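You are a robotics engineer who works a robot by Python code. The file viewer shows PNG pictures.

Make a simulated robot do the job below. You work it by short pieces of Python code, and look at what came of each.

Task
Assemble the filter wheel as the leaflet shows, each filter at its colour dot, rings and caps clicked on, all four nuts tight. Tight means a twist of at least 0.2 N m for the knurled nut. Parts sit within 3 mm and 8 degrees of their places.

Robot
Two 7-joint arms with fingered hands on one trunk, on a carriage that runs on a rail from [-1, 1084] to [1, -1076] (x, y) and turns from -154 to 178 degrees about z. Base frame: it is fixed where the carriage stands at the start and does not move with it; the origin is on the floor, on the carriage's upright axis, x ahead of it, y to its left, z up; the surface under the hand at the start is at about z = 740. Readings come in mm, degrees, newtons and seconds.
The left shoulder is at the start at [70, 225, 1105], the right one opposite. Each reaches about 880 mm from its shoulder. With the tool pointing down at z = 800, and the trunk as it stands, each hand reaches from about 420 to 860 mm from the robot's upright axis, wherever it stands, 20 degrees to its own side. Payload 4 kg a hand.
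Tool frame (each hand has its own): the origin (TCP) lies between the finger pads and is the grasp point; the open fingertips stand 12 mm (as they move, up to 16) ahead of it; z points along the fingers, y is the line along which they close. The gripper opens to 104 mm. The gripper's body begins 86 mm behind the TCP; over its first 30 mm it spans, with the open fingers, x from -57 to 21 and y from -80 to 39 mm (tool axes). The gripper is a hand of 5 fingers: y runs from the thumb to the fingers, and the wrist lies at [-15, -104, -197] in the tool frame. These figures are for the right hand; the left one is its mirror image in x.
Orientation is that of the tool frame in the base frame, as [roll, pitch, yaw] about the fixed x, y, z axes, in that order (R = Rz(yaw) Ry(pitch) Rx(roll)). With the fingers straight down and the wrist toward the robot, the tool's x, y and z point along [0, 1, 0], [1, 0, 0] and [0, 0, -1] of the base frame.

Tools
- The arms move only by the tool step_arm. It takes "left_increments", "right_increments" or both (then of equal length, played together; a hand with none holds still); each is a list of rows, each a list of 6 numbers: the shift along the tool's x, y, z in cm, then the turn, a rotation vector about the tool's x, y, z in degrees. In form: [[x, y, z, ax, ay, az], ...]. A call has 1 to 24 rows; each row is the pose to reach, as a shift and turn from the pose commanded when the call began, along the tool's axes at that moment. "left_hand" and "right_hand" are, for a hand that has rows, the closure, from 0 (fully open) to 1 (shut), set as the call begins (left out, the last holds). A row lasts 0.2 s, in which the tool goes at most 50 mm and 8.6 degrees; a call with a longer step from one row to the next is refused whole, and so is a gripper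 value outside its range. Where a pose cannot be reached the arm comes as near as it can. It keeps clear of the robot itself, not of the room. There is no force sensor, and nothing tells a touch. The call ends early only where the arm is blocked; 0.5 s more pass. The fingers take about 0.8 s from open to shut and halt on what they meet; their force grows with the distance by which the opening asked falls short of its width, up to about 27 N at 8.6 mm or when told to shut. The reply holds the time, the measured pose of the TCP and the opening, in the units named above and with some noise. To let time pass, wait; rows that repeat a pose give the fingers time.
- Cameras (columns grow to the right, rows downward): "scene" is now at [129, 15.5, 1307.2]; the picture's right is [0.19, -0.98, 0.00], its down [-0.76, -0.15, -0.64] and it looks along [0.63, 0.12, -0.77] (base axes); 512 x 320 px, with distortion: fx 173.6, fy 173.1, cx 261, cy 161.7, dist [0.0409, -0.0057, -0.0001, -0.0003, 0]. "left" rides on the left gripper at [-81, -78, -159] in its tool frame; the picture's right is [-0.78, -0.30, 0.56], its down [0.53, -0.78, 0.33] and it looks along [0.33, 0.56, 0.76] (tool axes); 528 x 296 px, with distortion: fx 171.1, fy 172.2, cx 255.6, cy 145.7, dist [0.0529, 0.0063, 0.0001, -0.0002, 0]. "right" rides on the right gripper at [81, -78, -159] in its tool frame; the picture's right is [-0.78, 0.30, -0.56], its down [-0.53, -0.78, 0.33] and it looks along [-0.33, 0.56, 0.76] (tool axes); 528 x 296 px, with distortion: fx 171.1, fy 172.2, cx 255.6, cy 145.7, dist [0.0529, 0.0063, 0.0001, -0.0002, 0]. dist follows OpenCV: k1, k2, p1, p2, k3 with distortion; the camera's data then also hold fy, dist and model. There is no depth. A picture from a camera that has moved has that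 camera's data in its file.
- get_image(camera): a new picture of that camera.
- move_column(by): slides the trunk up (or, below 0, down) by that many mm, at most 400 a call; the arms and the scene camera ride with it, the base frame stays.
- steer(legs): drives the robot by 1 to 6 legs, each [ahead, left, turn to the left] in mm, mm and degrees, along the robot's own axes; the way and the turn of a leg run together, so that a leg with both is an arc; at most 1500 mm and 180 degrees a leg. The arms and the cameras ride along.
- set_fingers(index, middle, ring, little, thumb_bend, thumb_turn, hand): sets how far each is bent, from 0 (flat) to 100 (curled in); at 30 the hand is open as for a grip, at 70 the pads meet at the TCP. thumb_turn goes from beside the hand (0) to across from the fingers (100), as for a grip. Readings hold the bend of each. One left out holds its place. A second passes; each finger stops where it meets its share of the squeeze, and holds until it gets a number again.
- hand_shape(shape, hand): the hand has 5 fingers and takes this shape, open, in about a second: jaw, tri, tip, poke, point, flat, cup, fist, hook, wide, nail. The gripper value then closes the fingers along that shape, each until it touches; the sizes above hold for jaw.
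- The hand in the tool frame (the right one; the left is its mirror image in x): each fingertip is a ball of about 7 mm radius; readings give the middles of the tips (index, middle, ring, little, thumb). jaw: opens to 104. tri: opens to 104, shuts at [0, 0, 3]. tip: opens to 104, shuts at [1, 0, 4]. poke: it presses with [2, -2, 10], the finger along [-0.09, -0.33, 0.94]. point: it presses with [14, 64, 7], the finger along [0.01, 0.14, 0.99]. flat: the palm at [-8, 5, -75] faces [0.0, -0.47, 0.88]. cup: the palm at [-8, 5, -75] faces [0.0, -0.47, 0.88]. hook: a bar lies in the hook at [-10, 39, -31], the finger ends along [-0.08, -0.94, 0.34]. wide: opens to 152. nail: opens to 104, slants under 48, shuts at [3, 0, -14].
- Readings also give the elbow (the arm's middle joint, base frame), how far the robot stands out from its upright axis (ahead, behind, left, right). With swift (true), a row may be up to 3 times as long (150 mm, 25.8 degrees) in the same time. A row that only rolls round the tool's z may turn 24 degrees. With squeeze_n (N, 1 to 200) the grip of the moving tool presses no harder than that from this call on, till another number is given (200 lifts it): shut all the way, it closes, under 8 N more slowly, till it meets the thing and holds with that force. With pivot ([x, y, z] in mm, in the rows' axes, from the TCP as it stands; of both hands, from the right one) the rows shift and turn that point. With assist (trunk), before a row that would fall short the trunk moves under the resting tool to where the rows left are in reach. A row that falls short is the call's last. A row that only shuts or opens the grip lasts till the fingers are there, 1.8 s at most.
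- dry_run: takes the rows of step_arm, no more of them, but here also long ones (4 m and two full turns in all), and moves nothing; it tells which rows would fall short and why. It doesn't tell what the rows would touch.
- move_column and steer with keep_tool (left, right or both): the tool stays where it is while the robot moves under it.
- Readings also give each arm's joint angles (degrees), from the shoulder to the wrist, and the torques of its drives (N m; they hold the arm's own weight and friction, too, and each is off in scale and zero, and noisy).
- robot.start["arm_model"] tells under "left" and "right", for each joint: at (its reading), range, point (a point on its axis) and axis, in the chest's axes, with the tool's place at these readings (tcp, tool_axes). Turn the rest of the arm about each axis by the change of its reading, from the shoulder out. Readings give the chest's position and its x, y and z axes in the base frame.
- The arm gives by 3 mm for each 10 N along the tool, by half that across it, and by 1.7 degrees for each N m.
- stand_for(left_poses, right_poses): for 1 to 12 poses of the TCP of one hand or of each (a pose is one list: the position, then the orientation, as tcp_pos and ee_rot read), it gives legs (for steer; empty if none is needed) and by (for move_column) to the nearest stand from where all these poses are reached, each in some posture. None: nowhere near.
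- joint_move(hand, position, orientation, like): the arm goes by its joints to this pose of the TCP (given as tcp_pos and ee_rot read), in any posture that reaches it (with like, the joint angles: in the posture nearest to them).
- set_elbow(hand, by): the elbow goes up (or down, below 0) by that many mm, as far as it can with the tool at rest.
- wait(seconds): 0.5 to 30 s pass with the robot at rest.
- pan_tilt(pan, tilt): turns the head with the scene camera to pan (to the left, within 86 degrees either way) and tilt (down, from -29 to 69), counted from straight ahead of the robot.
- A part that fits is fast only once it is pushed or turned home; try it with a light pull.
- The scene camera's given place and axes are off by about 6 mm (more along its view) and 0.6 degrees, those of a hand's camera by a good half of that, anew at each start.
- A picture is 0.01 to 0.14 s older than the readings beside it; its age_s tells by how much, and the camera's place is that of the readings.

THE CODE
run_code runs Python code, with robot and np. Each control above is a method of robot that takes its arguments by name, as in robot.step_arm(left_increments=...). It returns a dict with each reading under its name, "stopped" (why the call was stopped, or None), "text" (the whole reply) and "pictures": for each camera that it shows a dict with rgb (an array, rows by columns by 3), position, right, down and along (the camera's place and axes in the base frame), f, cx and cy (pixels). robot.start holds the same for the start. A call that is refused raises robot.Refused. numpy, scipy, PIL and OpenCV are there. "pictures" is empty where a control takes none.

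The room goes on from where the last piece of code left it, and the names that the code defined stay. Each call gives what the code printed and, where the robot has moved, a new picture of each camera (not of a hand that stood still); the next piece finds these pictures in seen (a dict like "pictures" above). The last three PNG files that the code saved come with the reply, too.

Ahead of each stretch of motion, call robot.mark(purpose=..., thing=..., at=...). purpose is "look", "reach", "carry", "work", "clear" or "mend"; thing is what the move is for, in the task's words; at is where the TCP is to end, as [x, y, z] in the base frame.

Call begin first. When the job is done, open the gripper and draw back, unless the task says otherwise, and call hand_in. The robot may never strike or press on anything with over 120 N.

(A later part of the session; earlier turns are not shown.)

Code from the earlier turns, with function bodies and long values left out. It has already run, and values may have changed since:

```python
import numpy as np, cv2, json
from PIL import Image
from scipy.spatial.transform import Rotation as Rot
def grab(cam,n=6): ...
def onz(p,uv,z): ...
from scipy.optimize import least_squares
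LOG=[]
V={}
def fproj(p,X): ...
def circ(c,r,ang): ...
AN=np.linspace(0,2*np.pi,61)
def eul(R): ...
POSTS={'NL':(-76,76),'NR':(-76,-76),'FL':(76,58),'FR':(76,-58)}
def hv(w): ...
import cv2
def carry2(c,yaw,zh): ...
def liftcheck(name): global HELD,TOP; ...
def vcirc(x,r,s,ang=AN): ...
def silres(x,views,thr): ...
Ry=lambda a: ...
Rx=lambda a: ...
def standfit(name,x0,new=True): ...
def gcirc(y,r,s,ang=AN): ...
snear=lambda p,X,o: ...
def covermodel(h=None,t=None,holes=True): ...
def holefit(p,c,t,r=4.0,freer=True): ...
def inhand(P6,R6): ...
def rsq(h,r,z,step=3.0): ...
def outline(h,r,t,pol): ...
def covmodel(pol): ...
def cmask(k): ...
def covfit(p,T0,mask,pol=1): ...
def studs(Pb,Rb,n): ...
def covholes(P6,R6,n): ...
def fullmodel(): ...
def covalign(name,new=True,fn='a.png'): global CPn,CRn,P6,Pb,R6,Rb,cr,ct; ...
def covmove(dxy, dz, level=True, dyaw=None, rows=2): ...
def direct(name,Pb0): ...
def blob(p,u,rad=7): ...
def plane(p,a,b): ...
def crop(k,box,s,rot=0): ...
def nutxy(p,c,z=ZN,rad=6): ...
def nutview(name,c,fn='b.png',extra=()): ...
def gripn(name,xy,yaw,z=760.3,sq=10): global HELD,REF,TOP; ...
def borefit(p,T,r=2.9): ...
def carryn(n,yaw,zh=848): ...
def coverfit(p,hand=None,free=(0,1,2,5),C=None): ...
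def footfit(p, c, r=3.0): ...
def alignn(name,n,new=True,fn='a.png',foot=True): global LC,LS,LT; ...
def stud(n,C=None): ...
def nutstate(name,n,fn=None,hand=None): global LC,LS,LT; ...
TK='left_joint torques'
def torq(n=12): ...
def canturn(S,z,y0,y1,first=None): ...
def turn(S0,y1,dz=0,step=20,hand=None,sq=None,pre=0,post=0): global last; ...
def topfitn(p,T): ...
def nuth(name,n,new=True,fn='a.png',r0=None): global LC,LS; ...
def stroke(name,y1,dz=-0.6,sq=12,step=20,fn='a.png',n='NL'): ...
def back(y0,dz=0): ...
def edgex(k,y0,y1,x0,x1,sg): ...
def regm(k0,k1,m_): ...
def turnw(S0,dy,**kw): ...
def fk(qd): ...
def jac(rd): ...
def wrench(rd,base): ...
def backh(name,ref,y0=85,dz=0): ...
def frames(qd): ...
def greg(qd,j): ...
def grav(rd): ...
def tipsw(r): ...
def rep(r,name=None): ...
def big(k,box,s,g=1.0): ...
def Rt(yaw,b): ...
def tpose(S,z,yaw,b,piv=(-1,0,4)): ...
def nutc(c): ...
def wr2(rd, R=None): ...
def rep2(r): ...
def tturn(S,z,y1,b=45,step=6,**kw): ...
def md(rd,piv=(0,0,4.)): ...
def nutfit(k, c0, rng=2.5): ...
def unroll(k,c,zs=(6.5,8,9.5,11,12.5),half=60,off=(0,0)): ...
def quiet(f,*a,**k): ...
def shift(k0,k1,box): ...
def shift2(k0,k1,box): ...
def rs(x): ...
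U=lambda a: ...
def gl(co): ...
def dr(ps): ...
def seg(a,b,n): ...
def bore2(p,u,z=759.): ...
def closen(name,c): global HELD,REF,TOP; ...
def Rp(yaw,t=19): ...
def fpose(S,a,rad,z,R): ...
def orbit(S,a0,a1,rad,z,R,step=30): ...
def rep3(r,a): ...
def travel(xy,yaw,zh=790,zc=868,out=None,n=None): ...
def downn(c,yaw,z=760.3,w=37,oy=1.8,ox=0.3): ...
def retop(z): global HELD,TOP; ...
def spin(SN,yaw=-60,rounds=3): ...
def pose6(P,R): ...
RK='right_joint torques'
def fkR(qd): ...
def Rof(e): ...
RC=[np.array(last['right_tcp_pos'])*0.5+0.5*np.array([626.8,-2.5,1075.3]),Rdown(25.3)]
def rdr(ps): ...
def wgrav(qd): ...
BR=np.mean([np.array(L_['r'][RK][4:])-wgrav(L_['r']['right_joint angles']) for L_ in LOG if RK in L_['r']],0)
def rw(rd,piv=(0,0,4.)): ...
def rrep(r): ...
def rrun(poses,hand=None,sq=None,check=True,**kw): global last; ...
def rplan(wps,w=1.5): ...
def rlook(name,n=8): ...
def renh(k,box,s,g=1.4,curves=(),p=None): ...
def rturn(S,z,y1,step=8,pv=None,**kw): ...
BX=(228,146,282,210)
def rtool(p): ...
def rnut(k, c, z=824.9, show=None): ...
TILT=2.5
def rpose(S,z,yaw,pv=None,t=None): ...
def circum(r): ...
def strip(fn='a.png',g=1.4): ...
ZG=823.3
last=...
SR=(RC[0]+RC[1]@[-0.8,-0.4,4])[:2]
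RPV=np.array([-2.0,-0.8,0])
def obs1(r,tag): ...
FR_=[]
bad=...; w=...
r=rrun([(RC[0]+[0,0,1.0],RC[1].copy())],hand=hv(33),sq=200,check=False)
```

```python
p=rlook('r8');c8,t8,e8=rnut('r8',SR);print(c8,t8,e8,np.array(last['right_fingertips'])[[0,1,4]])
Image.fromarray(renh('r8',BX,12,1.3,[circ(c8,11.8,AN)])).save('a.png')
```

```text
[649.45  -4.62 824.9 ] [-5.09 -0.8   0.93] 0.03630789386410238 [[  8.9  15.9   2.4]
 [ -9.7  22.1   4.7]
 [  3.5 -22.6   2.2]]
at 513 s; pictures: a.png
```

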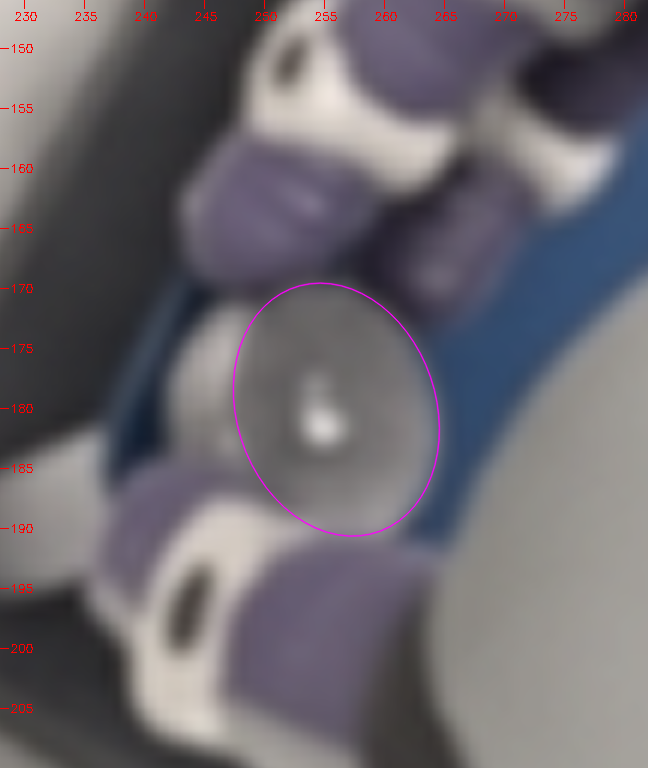

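```python
SR=(RC[0]+RC[1]@[-3.9,-0.5,4])[:2];RPV=np.array([-3.0,-1.0,0]);print(SR)
def rw2(r):
    w=rw(r);c,rad=circum(r)
    if rad>18.5:c=RPV[:2]
    return w[2]-(c[0]*w[1]-c[1]*w[0])/1000
def obs1(r,tag):
    print(tag,end='');w=rrep(r);c,rad=circum(r);M=rw2(r);print('       centre',c,'r',rad,' twist on the nut %.2f'%M)
    q=robot.get_image(camera='right')['pictures']['right'];FR_.append(q['rgb']);ft=np.array(r['right_fingertips'])
    bad=ft[4,2]<-0.3 or abs(ft[4,0]-c[0])>9 or np.hypot(w[0],w[1])>14 or ft[4,1]>-12
    return M,bad
FR_=[]
robot.mark(purpose='work',thing='knurled nut (near left)',at=[float(SR[0]),float(SR[1]),ZG])
r=rrun([rpose(SR,ZG+1.5,-12)]+[rpose(SR,ZG+1.5,y) for y in np.linspace(-12,42,8)[1:]],hand=hv(40),sq=200);rrep(r)
p=rlook('r9');c9,t9,e9=rnut('r9',SR);print(t9,e9)
SR=SR+(RC[1]@np.r_[np.clip(t9[:2]+[1.2,0.2]-RPV[:2],-2,2)*0.7,0])[:2]
r=rrun([rpose(SR,ZG,42)]*4,hand=1.0,sq=200,check=False);M,bad=obs1(r,'shut')
for k in range(2):
    if not bad and circum(r)[1]>17.0:
        r=rrun([rpose(SR,ZG,42)],check=False);M,bad=obs1(r,'hold')
for y in (22,12,4):
    if bad or M>0.3:break
    r=rturn(SR,ZG,y,step=7,check=False);M,bad=obs1(r,'turn')
r=rrun([(RC[0]+[0,0,1.0],RC[1].copy())],hand=hv(40),sq=200,check=False);rrep(r)
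strip()
```

```text
[647.65  -4.67]
  t 515.6 yaw 42 bend [54.0, 54.0, 54.0, 100.0] tips [[9.8, 26.8, 4.3], [-8.7, 27.8, 4.4], [-0.1, -28.8, 3.6]] Fx 0.4 Fy -0.0  Mz 0.08 lag [-1.5 -1.1 -0.8] tq [16.1, 3.65, 7.98, 1.2]
[-2.03  0.82  0.47] 0.058919515708985695
shut  t 516.8 yaw 42 bend [67.0, 64.0, 62.0, 100.0] tips [[9.5, 11.4, 4.0], [-9.7, 14.1, 4.0], [0.2, -19.3, 3.3]] Fx -1.5 Fy 0.1  Mz 0.11 lag [-0.2 -0.1 -0.3] tq [16.06, 3.64, 7.06, 0.76]
       centre [-2.2 -1.8] r 17.6  twist on the nut 0.11
hold  t 517.6 yaw 42 bend [68.0, 65.0, 62.0, 100.0] tips [[9.0, 10.6, 3.5], [-9.7, 14.1, 4.0], [0.8, -17.2, 3.2]] Fx -2.6 Fy 0.9  Mz 0.01 lag [ 0.6 -0.8  0.6] tq [17.03, 4.55, 7.65, -0.08]
       centre [-2.9 -1. ] r 16.6  twist on the nut 0.02
turn  t 518.7 yaw 22 bend [70.0, 64.0, 62.0, 100.0] tips [[8.1, 8.4, 3.4], [-11.1, 14.8, 3.6], [-4.4, -17.1, 2.3]] Fx -2.5 Fy 2.9  Mz -0.02 lag [3.  0.1 0. ] tq [18.44, 5.64, 8.24, -0.49]
       centre [-5.6 -0.7] r 16.4  twist on the nut -0.00
turn  t 519.6 yaw 12 bend [71.0, 70.0, 67.0, 98.0] tips [[9.2, 6.3, 1.8], [-5.5, 9.5, 0.8], [8.6, 2.2, -4.0]] Fx -6.3 Fy -8.4  Mz 0.08 lag [4.2 4.3 1.4] tq [14.82, 4.81, 5.62, 2.3]
       centre [1.3 5.4] r 8.0  twist on the nut 0.05
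  t 521.2 yaw 12 bend [54.0, 54.0, 54.0, 100.0] tips [[9.0, 27.6, 4.1], [-8.5, 28.3, 3.8], [0.4, -28.8, 2.9]] Fx 0.3 Fy -0.2  Mz -0.00 lag [0.4 1.2 1.1] tq [17.69, 2.25, 7.25, 1.57]
at 521 s; pictures: scene, right, a.png
```

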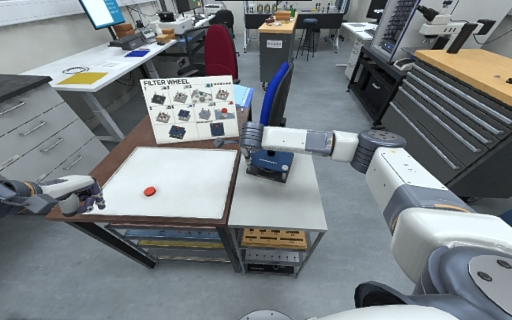

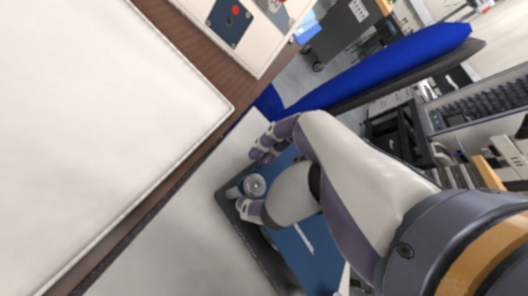

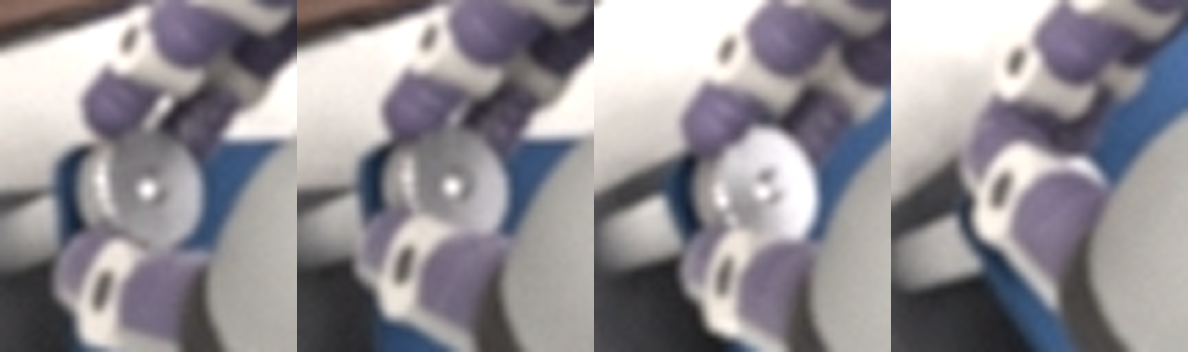

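```python
p=rlook('r10');c10,t10,e10=rnut('r10',SR);print(c10,t10,e10)
SR=(RC[0]+RC[1]@np.r_[t10[:2]+[1.2,0.2],t10[2]])[:2];print(SR)
robot.mark(purpose='reach',thing='knurled nut (near left)',at=[float(SR[0]-100),float(SR[1]),880.])
s=RC[0].copy()
r=rrun(rplan([(s+[0,0,20],RC[1],12),(s+[-25,0,42],Rp(5,-6),25),(s+[-75,3,62],Rp(0,-17),25)]))
r=robot.set_fingers(index=0,middle=95,ring=95,little=95,thumb_bend=65,hand='right');last=r
print(r['right_bend'],r['right_fingertips'],r['right_joint angles'],r['right_tcp_pos'])
p=rlook('r11');ft=np.array(r['right_fingertips'])[0];P_,R_=rtool(p)
Image.fromarray(renh('r11',(200,40,380,200),6,1.3,[circ(np.r_[SR,824.9],11.8,AN),circ(P_+R_@ft,7,AN)])).save('a.png')
```

```text
[643.82  -4.43 824.9 ] [-6.25 -5.76 -1.77] 0.07566760981111895
[643.47  -5.7 ]
[14.0, 82.0, 95.0, 95.0, 44.0, 100.0] [[9.8, 80.9, -9.7], [-9.9, -13.9, -21.1], [-24.4, -14.0, -54.6], [-34.7, -14.6, -59.0], [2.3, -15.4, 2.6]] [75.5, 35.1, -72.4, 99.0, -120.9, 98.6, -97.3] [572.8, 4.2, 886.5]
at 525 s; pictures: scene, right, a.png
```

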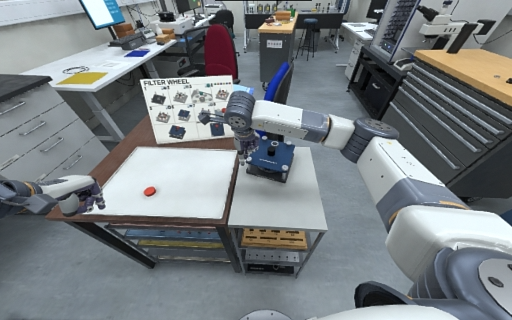

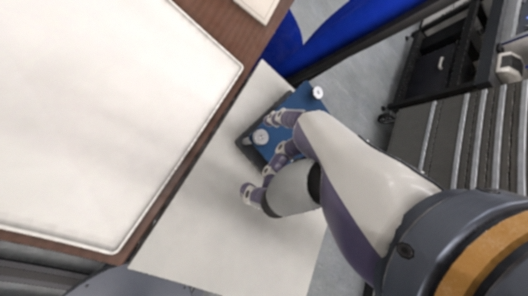

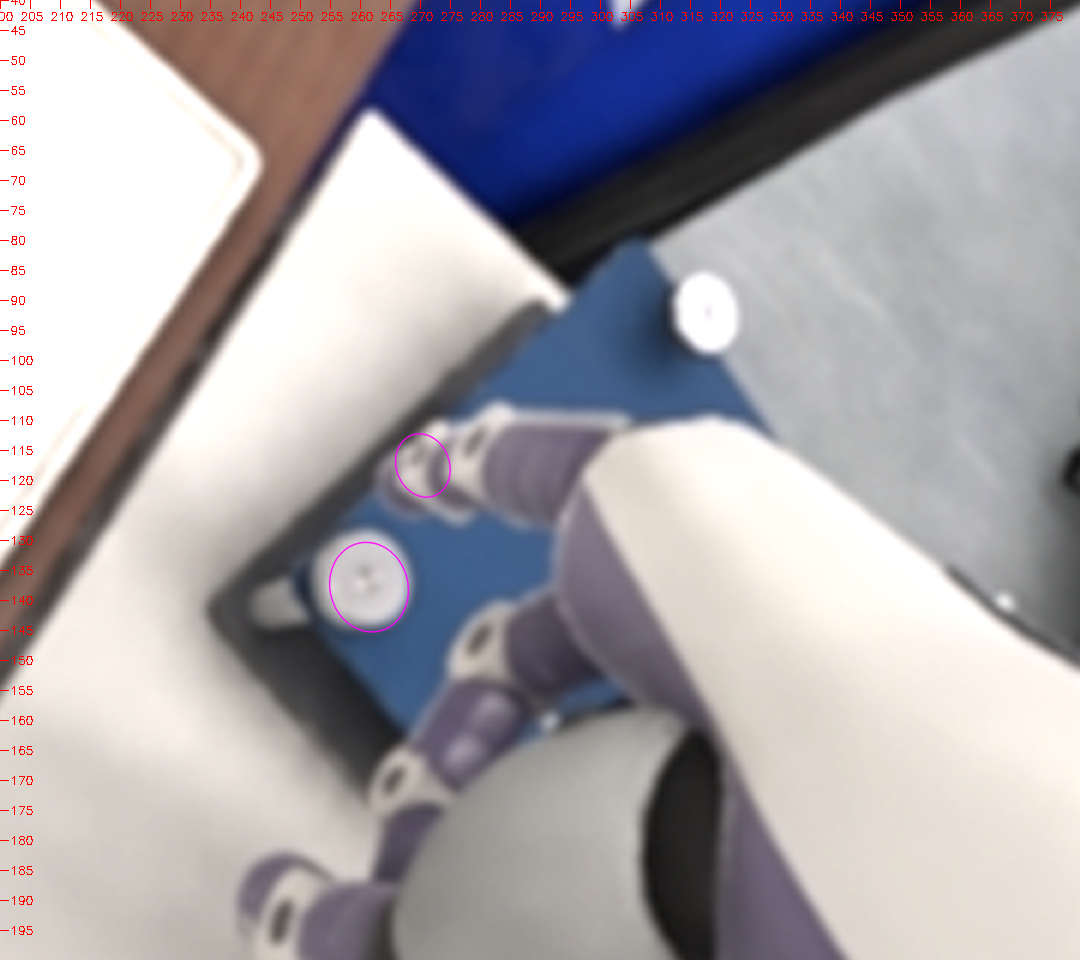

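```python
r=robot.wait(seconds=0.7);last=r
print(r['right_bend'],r['right_fingertips'],r['right_tcp_pos'],r[RK])
p=rlook('r12');ft=np.array(r['right_fingertips'])[0];P_,R_=rtool(p)
Image.fromarray(renh('r12',(200,40,380,200),6,1.3,[circ(np.r_[SR,824.9],11.8,AN),circ(P_+R_@ft,7,AN)])).save('a.png')
pl=grab('left',4);Image.fromarray(pl['rgb']).resize((1056,592),Image.BICUBIC).save('b.png')
s=grab('scene',6);Image.fromarray(np.clip(s['rgb'][90:200,200:310]*1.2,0,255).astype(np.uint8)).resize((990,990),Image.BICUBIC).save('c.png')
```

```text
[0.0, 88.0, 95.0, 95.0, 65.0, 100.0] [[12.0, 95.9, -22.3], [-10.4, -16.7, -35.0], [-24.4, -14.0, -54.6], [-34.7, -14.6, -59.0], [2.3, -15.4, 2.6]] [572.8, 4.2, 886.5] [17.69, 2.17, 6.96, 0.98, -0.33, 0.0, 0.09]
at 526 s; pictures: scene, right, a.png, b.png, c.png
```

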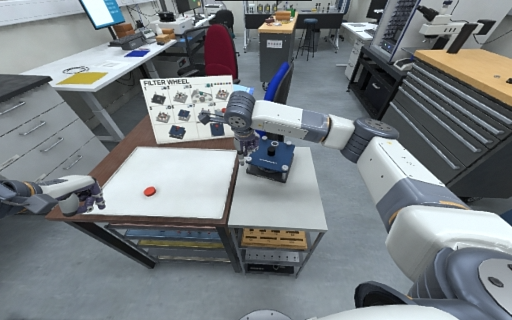

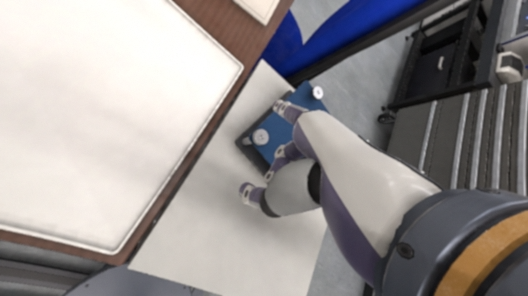

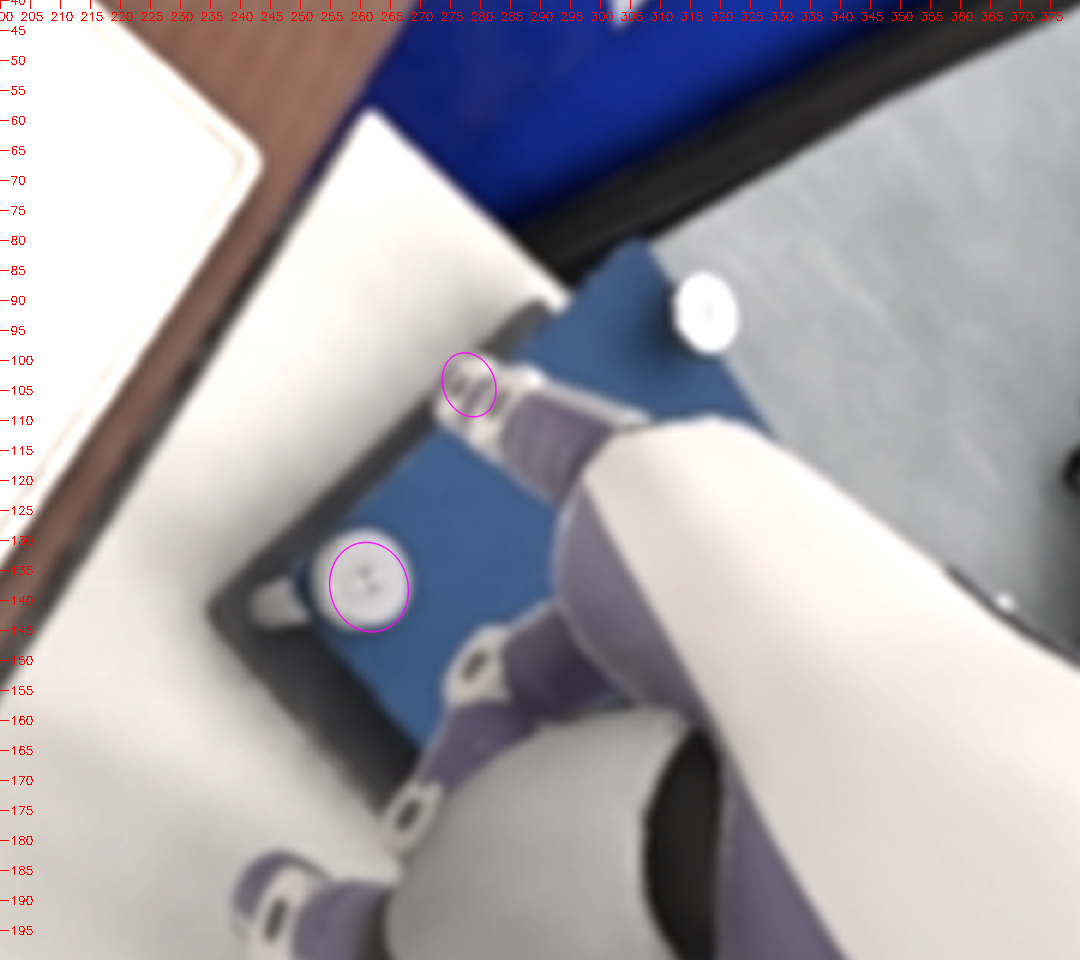

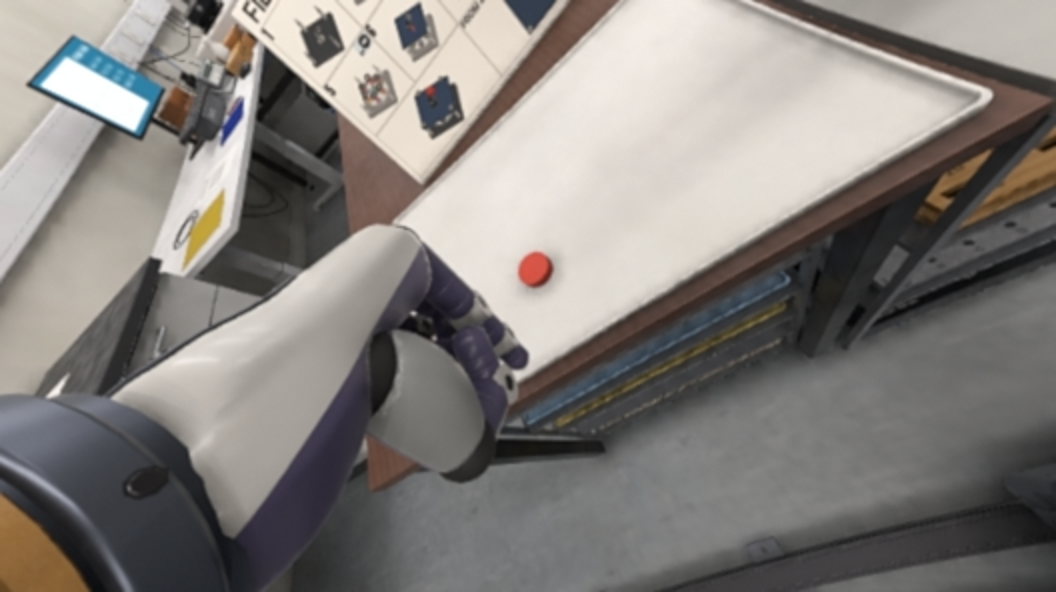

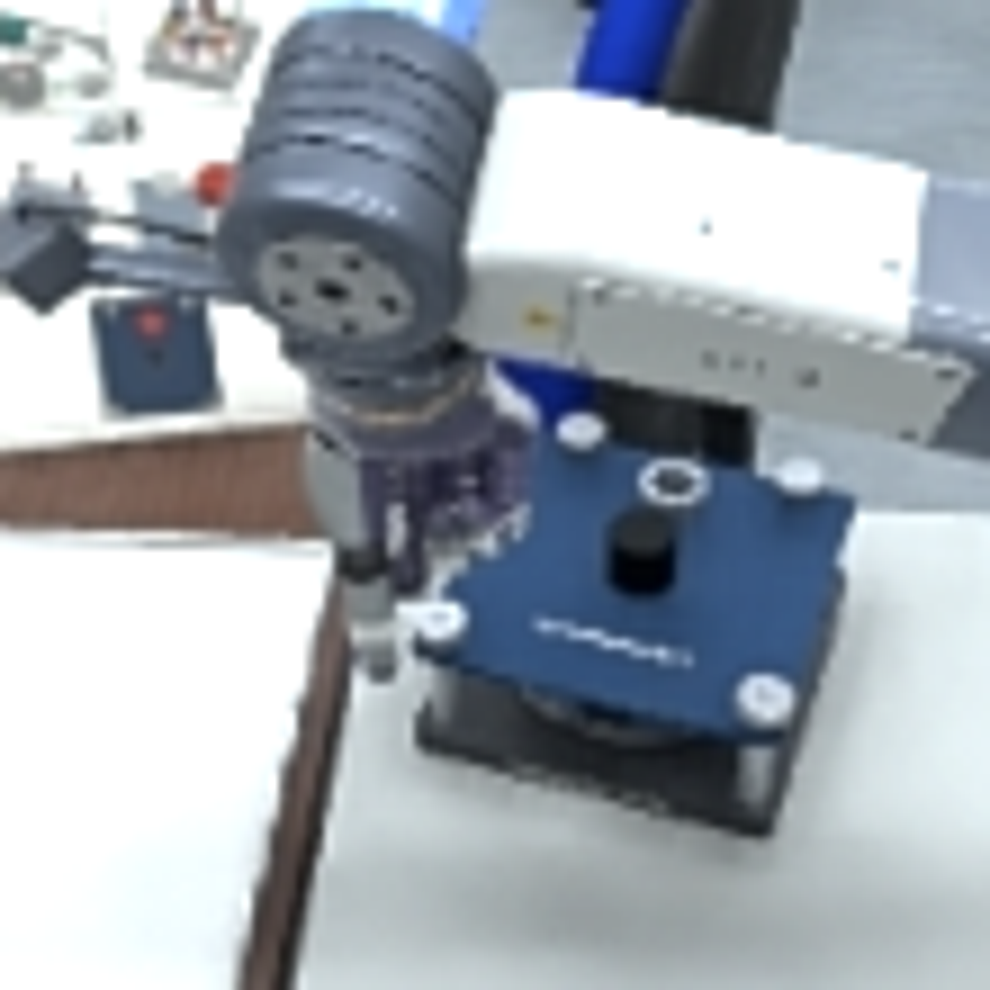

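```python
def onx(k,u,x):
    p=V[k];P_,R_=rtool(p)
    f=lambda v:fproj(p,P_+R_@np.array([x,v[0],v[1]]))[0]-u
    return least_squares(f,[50,-30.]).x.round(1)
for k,nm,u,x in (('r12','index PIP',(282.3,106),17.5),('r12','index DIP',(277,104),18),('r11','index PIP',(279,113.5),17),('r11','index DIP',(269,116),17),('r12','middle PIP',(279.5,150.5),-2),('r12','middle DIP',(268,175),-3),('r11','middle PIP',(279.7,146.5),-2),('r11','middle DIP',(265.5,169.7),-3),('r1','index PIP',(269.3,128.3),16.5),('r1','index DIP',(256,141.8),15.5)):
    print(k,nm,onx(k,np.array(u),x))
Image.fromarray(renh('r12',(262,90,322,135),16,1.0)).save('a.png')
```

```text
r12 index PIP [ 69.9 -44.3]
r12 index DIP [ 83.3 -31.2]
r11 index PIP [ 60.  -41.6]
r11 index DIP [ 71.  -19.4]
r12 middle PIP [ 25.2 -33.2]
r12 middle DIP [ -1.4 -23.4]
r11 middle PIP [ 31.2 -31.5]
r11 middle DIP [  6.9 -15.6]
r1 index PIP [ 44.6 -30.3]
r1 index DIP [36.6 -7.2]
at 526 s; pictures: a.png
```

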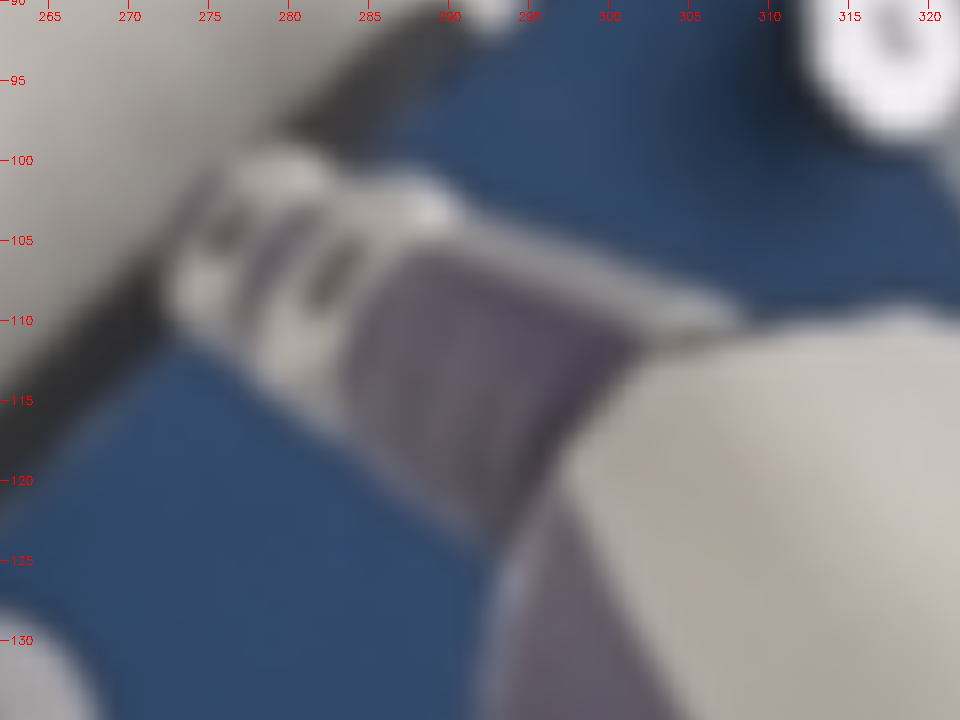

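```python
from scipy.optimize import nnls
rows=[];rhs=[]
data=[(V[k]['read'],V[k]['cmd']) for k in ('n1y','n1z','n1za','n1v','n2d5','n2d9','n2d13','n2e','n2h','n2c-76','m3i','m2i','m4k','m4g','m3e','m2e')]+[(LOG[i]['r'],LOG[i]['cmd']) for i in (18,22,42,43,112,113,128,136,149,156,168)]
for rd,cm in data:
    ax,pt_,tcp,Rq=fk(rd['left_joint angles']);w=wrench(rd,grav(rd))[0];tau=jac(rd)@w
    Jv=np.cross(ax,tcp-pt_)@Rq*np.pi/180;lag=cm[1].T@(np.array(rd['left_tcp_pos'])-cm[0])
    rows.append(np.c_[(-Jv*tau[:,None]).T,-np.diag(w[:3])@np.ones((3,1))]);rhs.append(lag)
A_=np.vstack(rows);b_=np.concatenate(rhs)
pri=np.array([.1,.1,.1,.1,.15,.15,.15,0.0]);lam=np.array([5,5,5,5,8,8,8,10.])
x_,_=nnls(np.r_[A_,np.diag(lam)],np.r_[b_,lam*pri]);print('deg/Nm',x_.round(3),'rms',np.std(A_@x_-b_).round(2),np.std(b_).round(2));KC=x_
TIP=np.array([11.8,95.9,-22.3])
def ppose(X,yaw,inc):
    R=Rp(yaw,inc-49.6);return np.array(X,float)-R@TIP,R
def rjac(rd,R):
    ax,pt_,tcp,Rq=fkR(rd['right_joint angles']);Q=R@Rq.T
    return np.cross(ax,tcp+Rq@TIP-pt_)@Q.T/1000      # torque = J @ force at the tip (base axes)
def rcomp(rd,R):
    J=rjac(rd,R);return J.T@np.diag(KC[:7]*np.pi/180*1000)@J+KC[7]*np.eye(3)
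print(rcomp(last,RC[1]).round(2))
for n in POSTS:
    for y in (25,0,-25):
        X=np.r_[stud(n)[:2],830.];print(n,y,rdr(seg(RC,ppose(X+[0,0,30],y,24),3)+[ppose(X,y,24),ppose(X+25*U(y)-[0,0,45],y,24)])[:110])
```

```text
deg/Nm [0.02 0.   0.05 0.05 0.08 0.01 0.16 0.36] rms 1.0 3.02
[[ 0.54 -0.05  0.1 ]
 [-0.05  0.44  0.07]
 [ 0.1   0.07  0.66]]
NL 25 every row is in reach
NL 0 every row is in reach
NL -25 every row is in reach
NR 25 every row is in reach
NR 0 every row is in reach
NR -25 every row is in reach
FL 25 every row is in reach
FL 0 every row is in reach
FL -25 every row is in reach
FR 25 every row is in reach
FR 0 every row is in reach
FR -25 every row is in reach
at 526 s; pictures: scene
```

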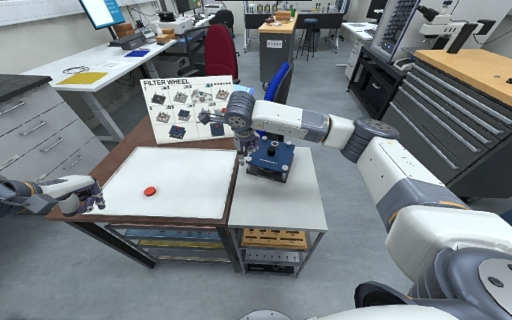

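```python
YW=0.;INC=28.
X=np.r_[SR+11*U(YW+90)[:2]-2*U(YW)[:2],838.]
robot.mark(purpose='reach',thing='knurled nut (near left)',at=[float(x) for x in ppose(X,YW,INC)[0]])
a=ppose(X+[-4,0,12],YW,INC);b=ppose(X,YW,INC)
r=rrun(rplan([(a[0],a[1],18),(b[0],b[1],9)],w=1));print(r['right_fingertips'],r[RK],r['right_tcp_pos'],RC[0])
p=rlook('p1',10);P_,R_=rtool(p);ft=np.array(r['right_fingertips'])[0]
def sph(c,r_,p):
    v=c-np.array(p['position']);v/=np.linalg.norm(v);a=np.cross(v,[0,0,1.]);a/=np.linalg.norm(a);b=np.cross(v,a)
    return c+r_*(np.cos(np.radians(AN))[:,None]*a+np.sin(np.radians(AN))[:,None]*b) if np.max(AN)>7 else c+r_*(np.cos(AN)[:,None]*a+np.sin(AN)[:,None]*b)
Image.fromarray(np.hstack([renh('p1',(255,85,310,135),12,1.1,cv) for cv in ([],[circ(np.r_[SR,825.8],11.8,AN),sph(P_+R_@TIP,7.5,p)])])).save('a.png')
```

```text
[[11.6, 98.4, -26.1], [-10.2, -11.8, -49.6], [-24.4, -14.0, -54.6], [-34.7, -14.6, -59.0], [1.3, -15.0, 2.7]] [17.04, 1.77, 7.05, 1.41, -0.22, 0.13, 0.09] [543.9, -7.9, 851.8] [544.1   -6.5  852.57]
at 527 s; pictures: scene, right, a.png
```

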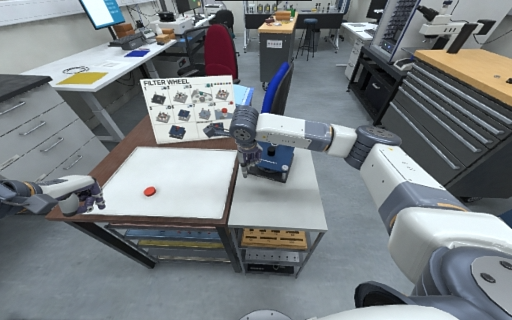

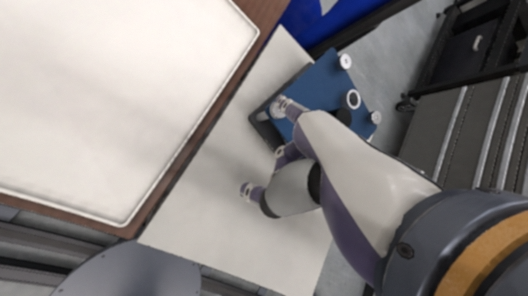

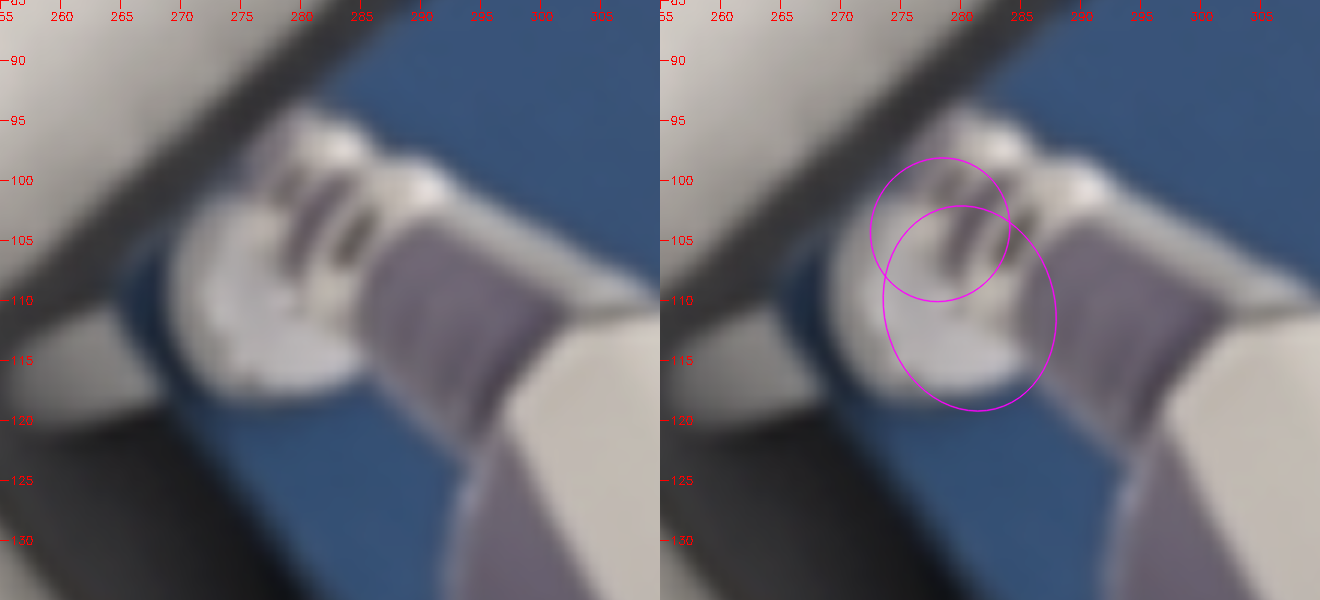

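```python
TIP=np.array([11.7,98.4,-26.1]);FD=53.2
def ppose(X,yaw,inc):
    R=Rp(yaw,inc-FD);return np.array(X,float)-R@TIP,R
ZN2=825.8
n1=onz(p,np.array([279.5,109.2]),ZN2);tp=P_+R_@TIP;print('nut',n1,'tip',tp,'tip-nut',tp-n1,'camera tool - cmd',P_-RC[0])
Image.fromarray(renh('p1',(255,85,310,135),12,1.1,[circ(n1,11.8,AN),sph(tp,7.5,p)])).save('a.png')
Image.fromarray(renh('p1',(240,40,400,160),8,1.0,[circ(np.r_[stud(n)[:2],ZN2],11.8,AN) for n in POSTS])).save('b.png')
```

```text
nut [643.8   -2.78 825.8 ] tip [645.33   6.56 839.95] tip-nut [ 1.53  9.34 14.15] camera tool - cmd [-0.34  1.35 -0.71]
at 527 s; pictures: a.png, b.png
```

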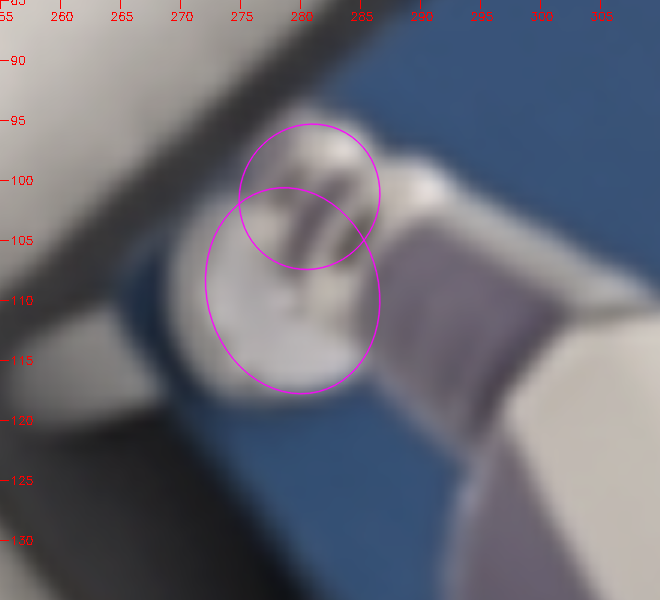

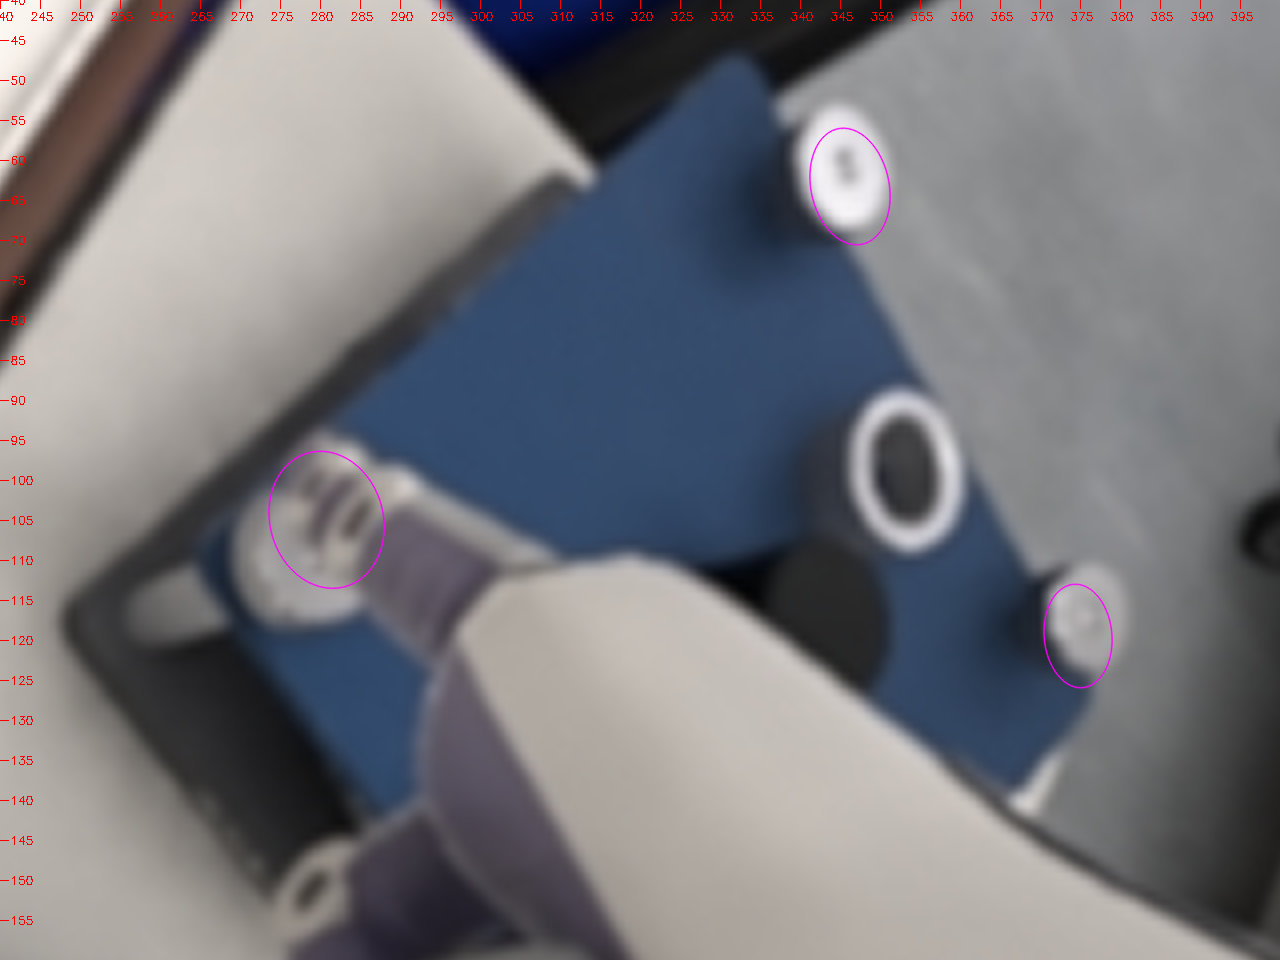

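```python
SG=np.array([.28,.26,.17,.17,.035,.035,.03])
def rF(r,base,R=None):
    J=rjac(r,RC[1] if R is None else R);dt=np.array(r[RK])-base
    sg=np.sqrt(SG**2+(0.05*dt)**2);sg[4:]=np.hypot(sg[4:],0.08)
    return np.linalg.lstsq(J/sg[:,None],dt/sg,rcond=None)[0]
def prep(r,base,u):
    F=rF(r,base);ft=np.array(r['right_fingertips'])[0];tp=np.array(r['right_tcp_pos'])+Rof(r['right_ee_rot'])@ft
    f=np.array([F@U(u),F@U(u+90),-F[2]])
    print('t',r['time_s'],'along %.1f left %.1f down %.1f  slant %.0f'%(*f,np.degrees(np.arctan2(f[0],f[2]))),'tip',ft.tolist(),'at',tp.round(1),'bend',r['right_bend'][0],'dq tq',(np.array(r[RK])-base).round(1));return f,tp
B0=np.array(last[RK]);RPp=RC[1].copy()
XT=RC[0]+RPp@TIP+[-4.5,1.0,0];XT[2]=833.3;print(XT)
def tp_(X):return (np.array(X)-RPp@TIP,RPp)
robot.mark(purpose='work',thing='knurled nut (near left)',at=[float(x) for x in tp_(XT)[0]])
Cm=rcomp(last,RPp);print(Cm.round(2))
r=rrun([tp_(XT+[0,0,2.5]),tp_(XT+[0,0,-2.5])],check=False);f,t0=prep(r,B0,0);p=rlook('p2',4)
d=Cm@np.array([7.7,0,-9.2])+[0,0,-2.3];print(d)
r=rrun([tp_(XT+d*[0.5,0.5,1]),tp_(XT+d)],check=False);f,t1=prep(r,B0,0);p=rlook('p3',4)
Image.fromarray(np.hstack([renh(k,(255,85,305,130),10,1.1) for k in ('p1','p2','p3')])).save('a.png')
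```

```text
[640.7   6.2 833.3]
[[ 0.56 -0.04  0.11]
 [-0.04  0.45  0.08]
 [ 0.11  0.08  0.64]]
t 528.1 along -0.7 left -0.8 down 0.9  slant -38 tip [12.4, 95.9, -23.7] at [638.6   7.2 830.1] bend 0.0 dq tq [-1.   1.2 -0.7  0.5  0.2  0.1  0.1]
[ 3.25 -1.05 -7.35]
t 529.2 along -0.1 left -0.2 down 0.6  slant -9 tip [12.3, 102.4, -31.9] at [649.8   5.6 830.6] bend 0.0 dq tq [-0.5  0.1 -0.1 -0.1  0.1  0.1 -0.1]
at 529 s; pictures: scene, right, a.png
```

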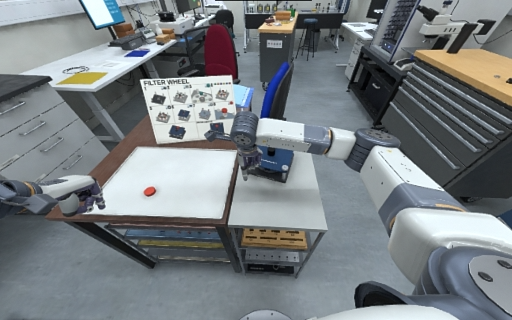

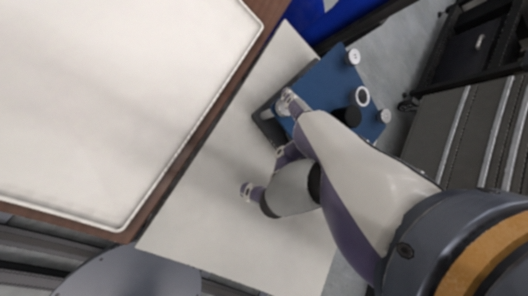

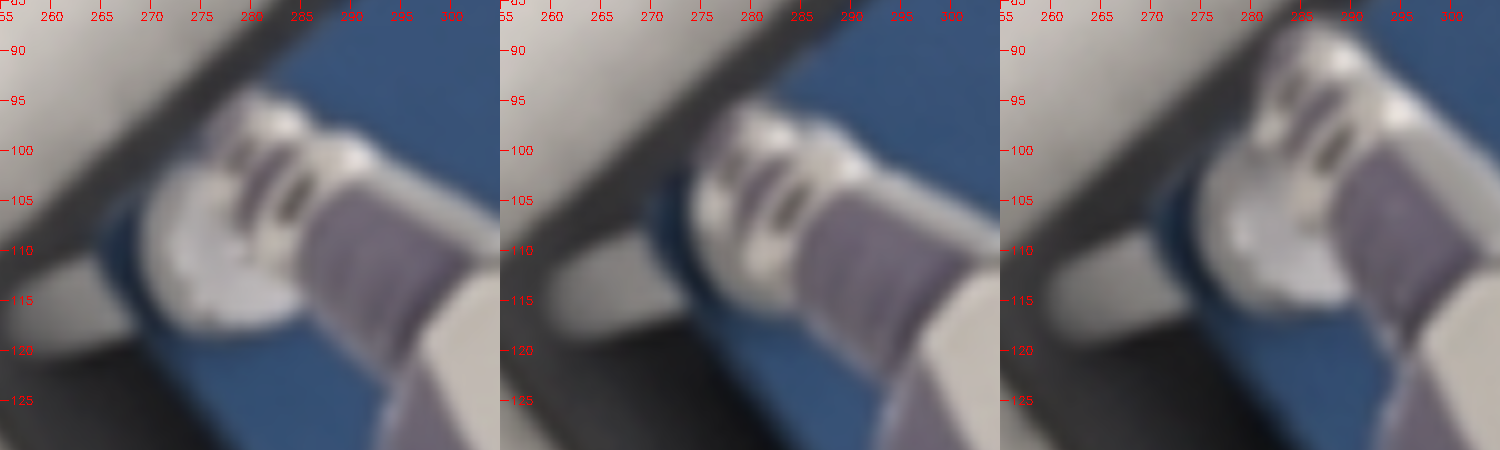

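```python
def tipat(a):return np.array([12,37+77*np.sin(np.radians(a)),-72+77*np.cos(np.radians(a))])
FD=67.;TIP=tipat(FD);print(TIP)
a=ppose([641.5,6.2,830.4],0,35)
r=rrun(seg(RC,a,3),check=True);RPp=RC[1].copy()
print(r['right_fingertips'],r[RK],np.array(r['right_tcp_pos'])-RC[0],r['right_joint angles'])
ft=np.array(r['right_fingertips'])[0];print('angle',np.degrees(np.arctan2(ft[1]-37,ft[2]+72)),np.hypot(ft[1]-37,ft[2]+72),'tip at',np.array(r['right_tcp_pos'])+RPp@ft)
p=rlook('p4',4)
Image.fromarray(np.hstack([renh(k,(262,68,322,128),10,1.1) for k in ('p3','p4')])).save('a.png')
```

```text
[ 12.   107.88 -41.91]
[[12.4, 97.0, -24.9], [-10.2, -11.8, -49.6], [-24.4, -14.0, -54.6], [-34.7, -14.6, -59.0], [0.9, -14.2, 2.9]] [11.8, 1.43, 3.38, 1.72, 1.96, 0.91, 0.07] [5.1  1.5  3.68] [71.1, 36.1, -70.6, 97.9, -111.0, 98.4, -97.7]
angle 51.86808632439829 76.27850286941924 tip at [628.36   8.1  825.41]
at 530 s; pictures: scene, right, a.png
```

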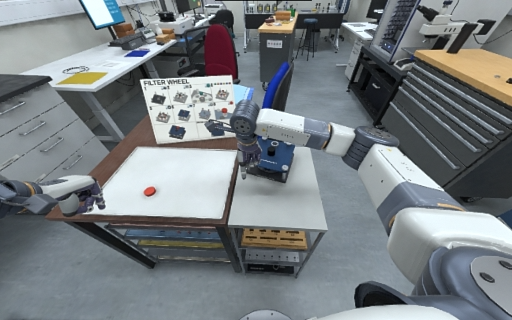

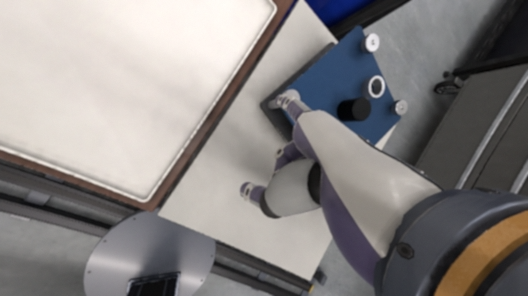

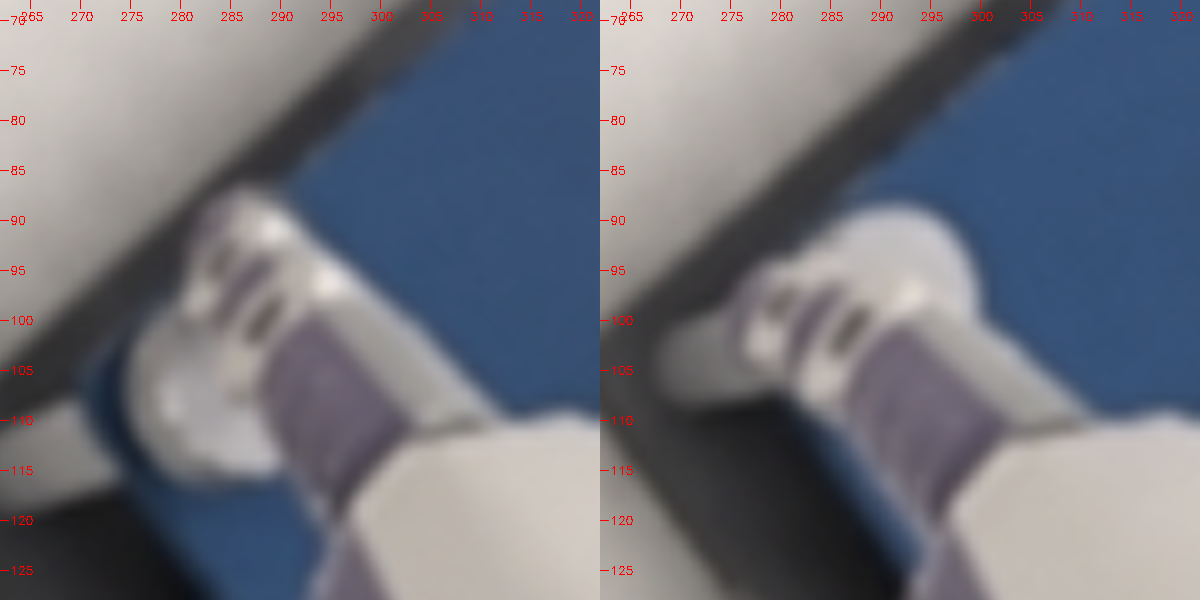

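```python
r=last;print(r['right_ee_rot'],eul(RC[1]),r['right_tcp_pos'],RC[0],r['chest position'])
P_,R_=rtool(V['p4']);print(P_-RC[0],np.degrees(Rot.from_matrix(R_@RC[1].T).as_rotvec()))
ax,pt_,tcp,Rq=fkR(r['right_joint angles']);Q=RC[1]@Rq.T
dt=np.array(r[RK])-B0;dt[4:]=np.array(r[RK][4:])-wgrav(r['right_joint angles'])-BR;print(dt.round(2))
J=np.c_[np.cross(ax,tcp-pt_)@Q.T/1000,ax@Q.T];w=np.linalg.lstsq(J/SG[:,None],dt/SG,rcond=None)[0];print('F',w[:3].round(1),'M',w[3:].round(2))
F=w[:3];r0=np.cross(F,w[3:])/(F@F)*1000;print('line of force through',RC[0]+r0,'dir',F/np.linalg.norm(F))
for z in (830,826,812):print(z,(RC[0]+r0+F*(z-(RC[0]+r0)[2])/F[2]).round(1))
s=grab('scene',6);Image.fromarray(np.clip(s['rgb'][110:200,210:300]*1.2,0,255).astype(np.uint8)).resize((990,990),Image.BICUBIC).save('c.png')
Image.fromarray(renh('p4',(220,60,340,220),6,1.3)).save('a.png')
```

```text
[-149.9, -0.5, 90.0] [-148.    0.   90.] [532.9, -4.3, 855.7] [527.8   -5.8  852.02] [0.9, -108.7, 1114.7]
[4.58 1.35 3.66] [ 0.43 -1.79  0.03]
[-5.24 -0.34 -3.67  0.31  2.    0.8  -0.  ]
F [-5.2 -2.1 -7. ] M [ 0.04  1.06 -0.16]
line of force through [623.84 -19.78 784.19] dir [-0.58 -0.23 -0.78]
830 [658.2  -5.9 830. ]
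826 [655.2  -7.1 826. ]
812 [644.7 -11.4 812. ]
at 530 s; pictures: c.png, a.png
```

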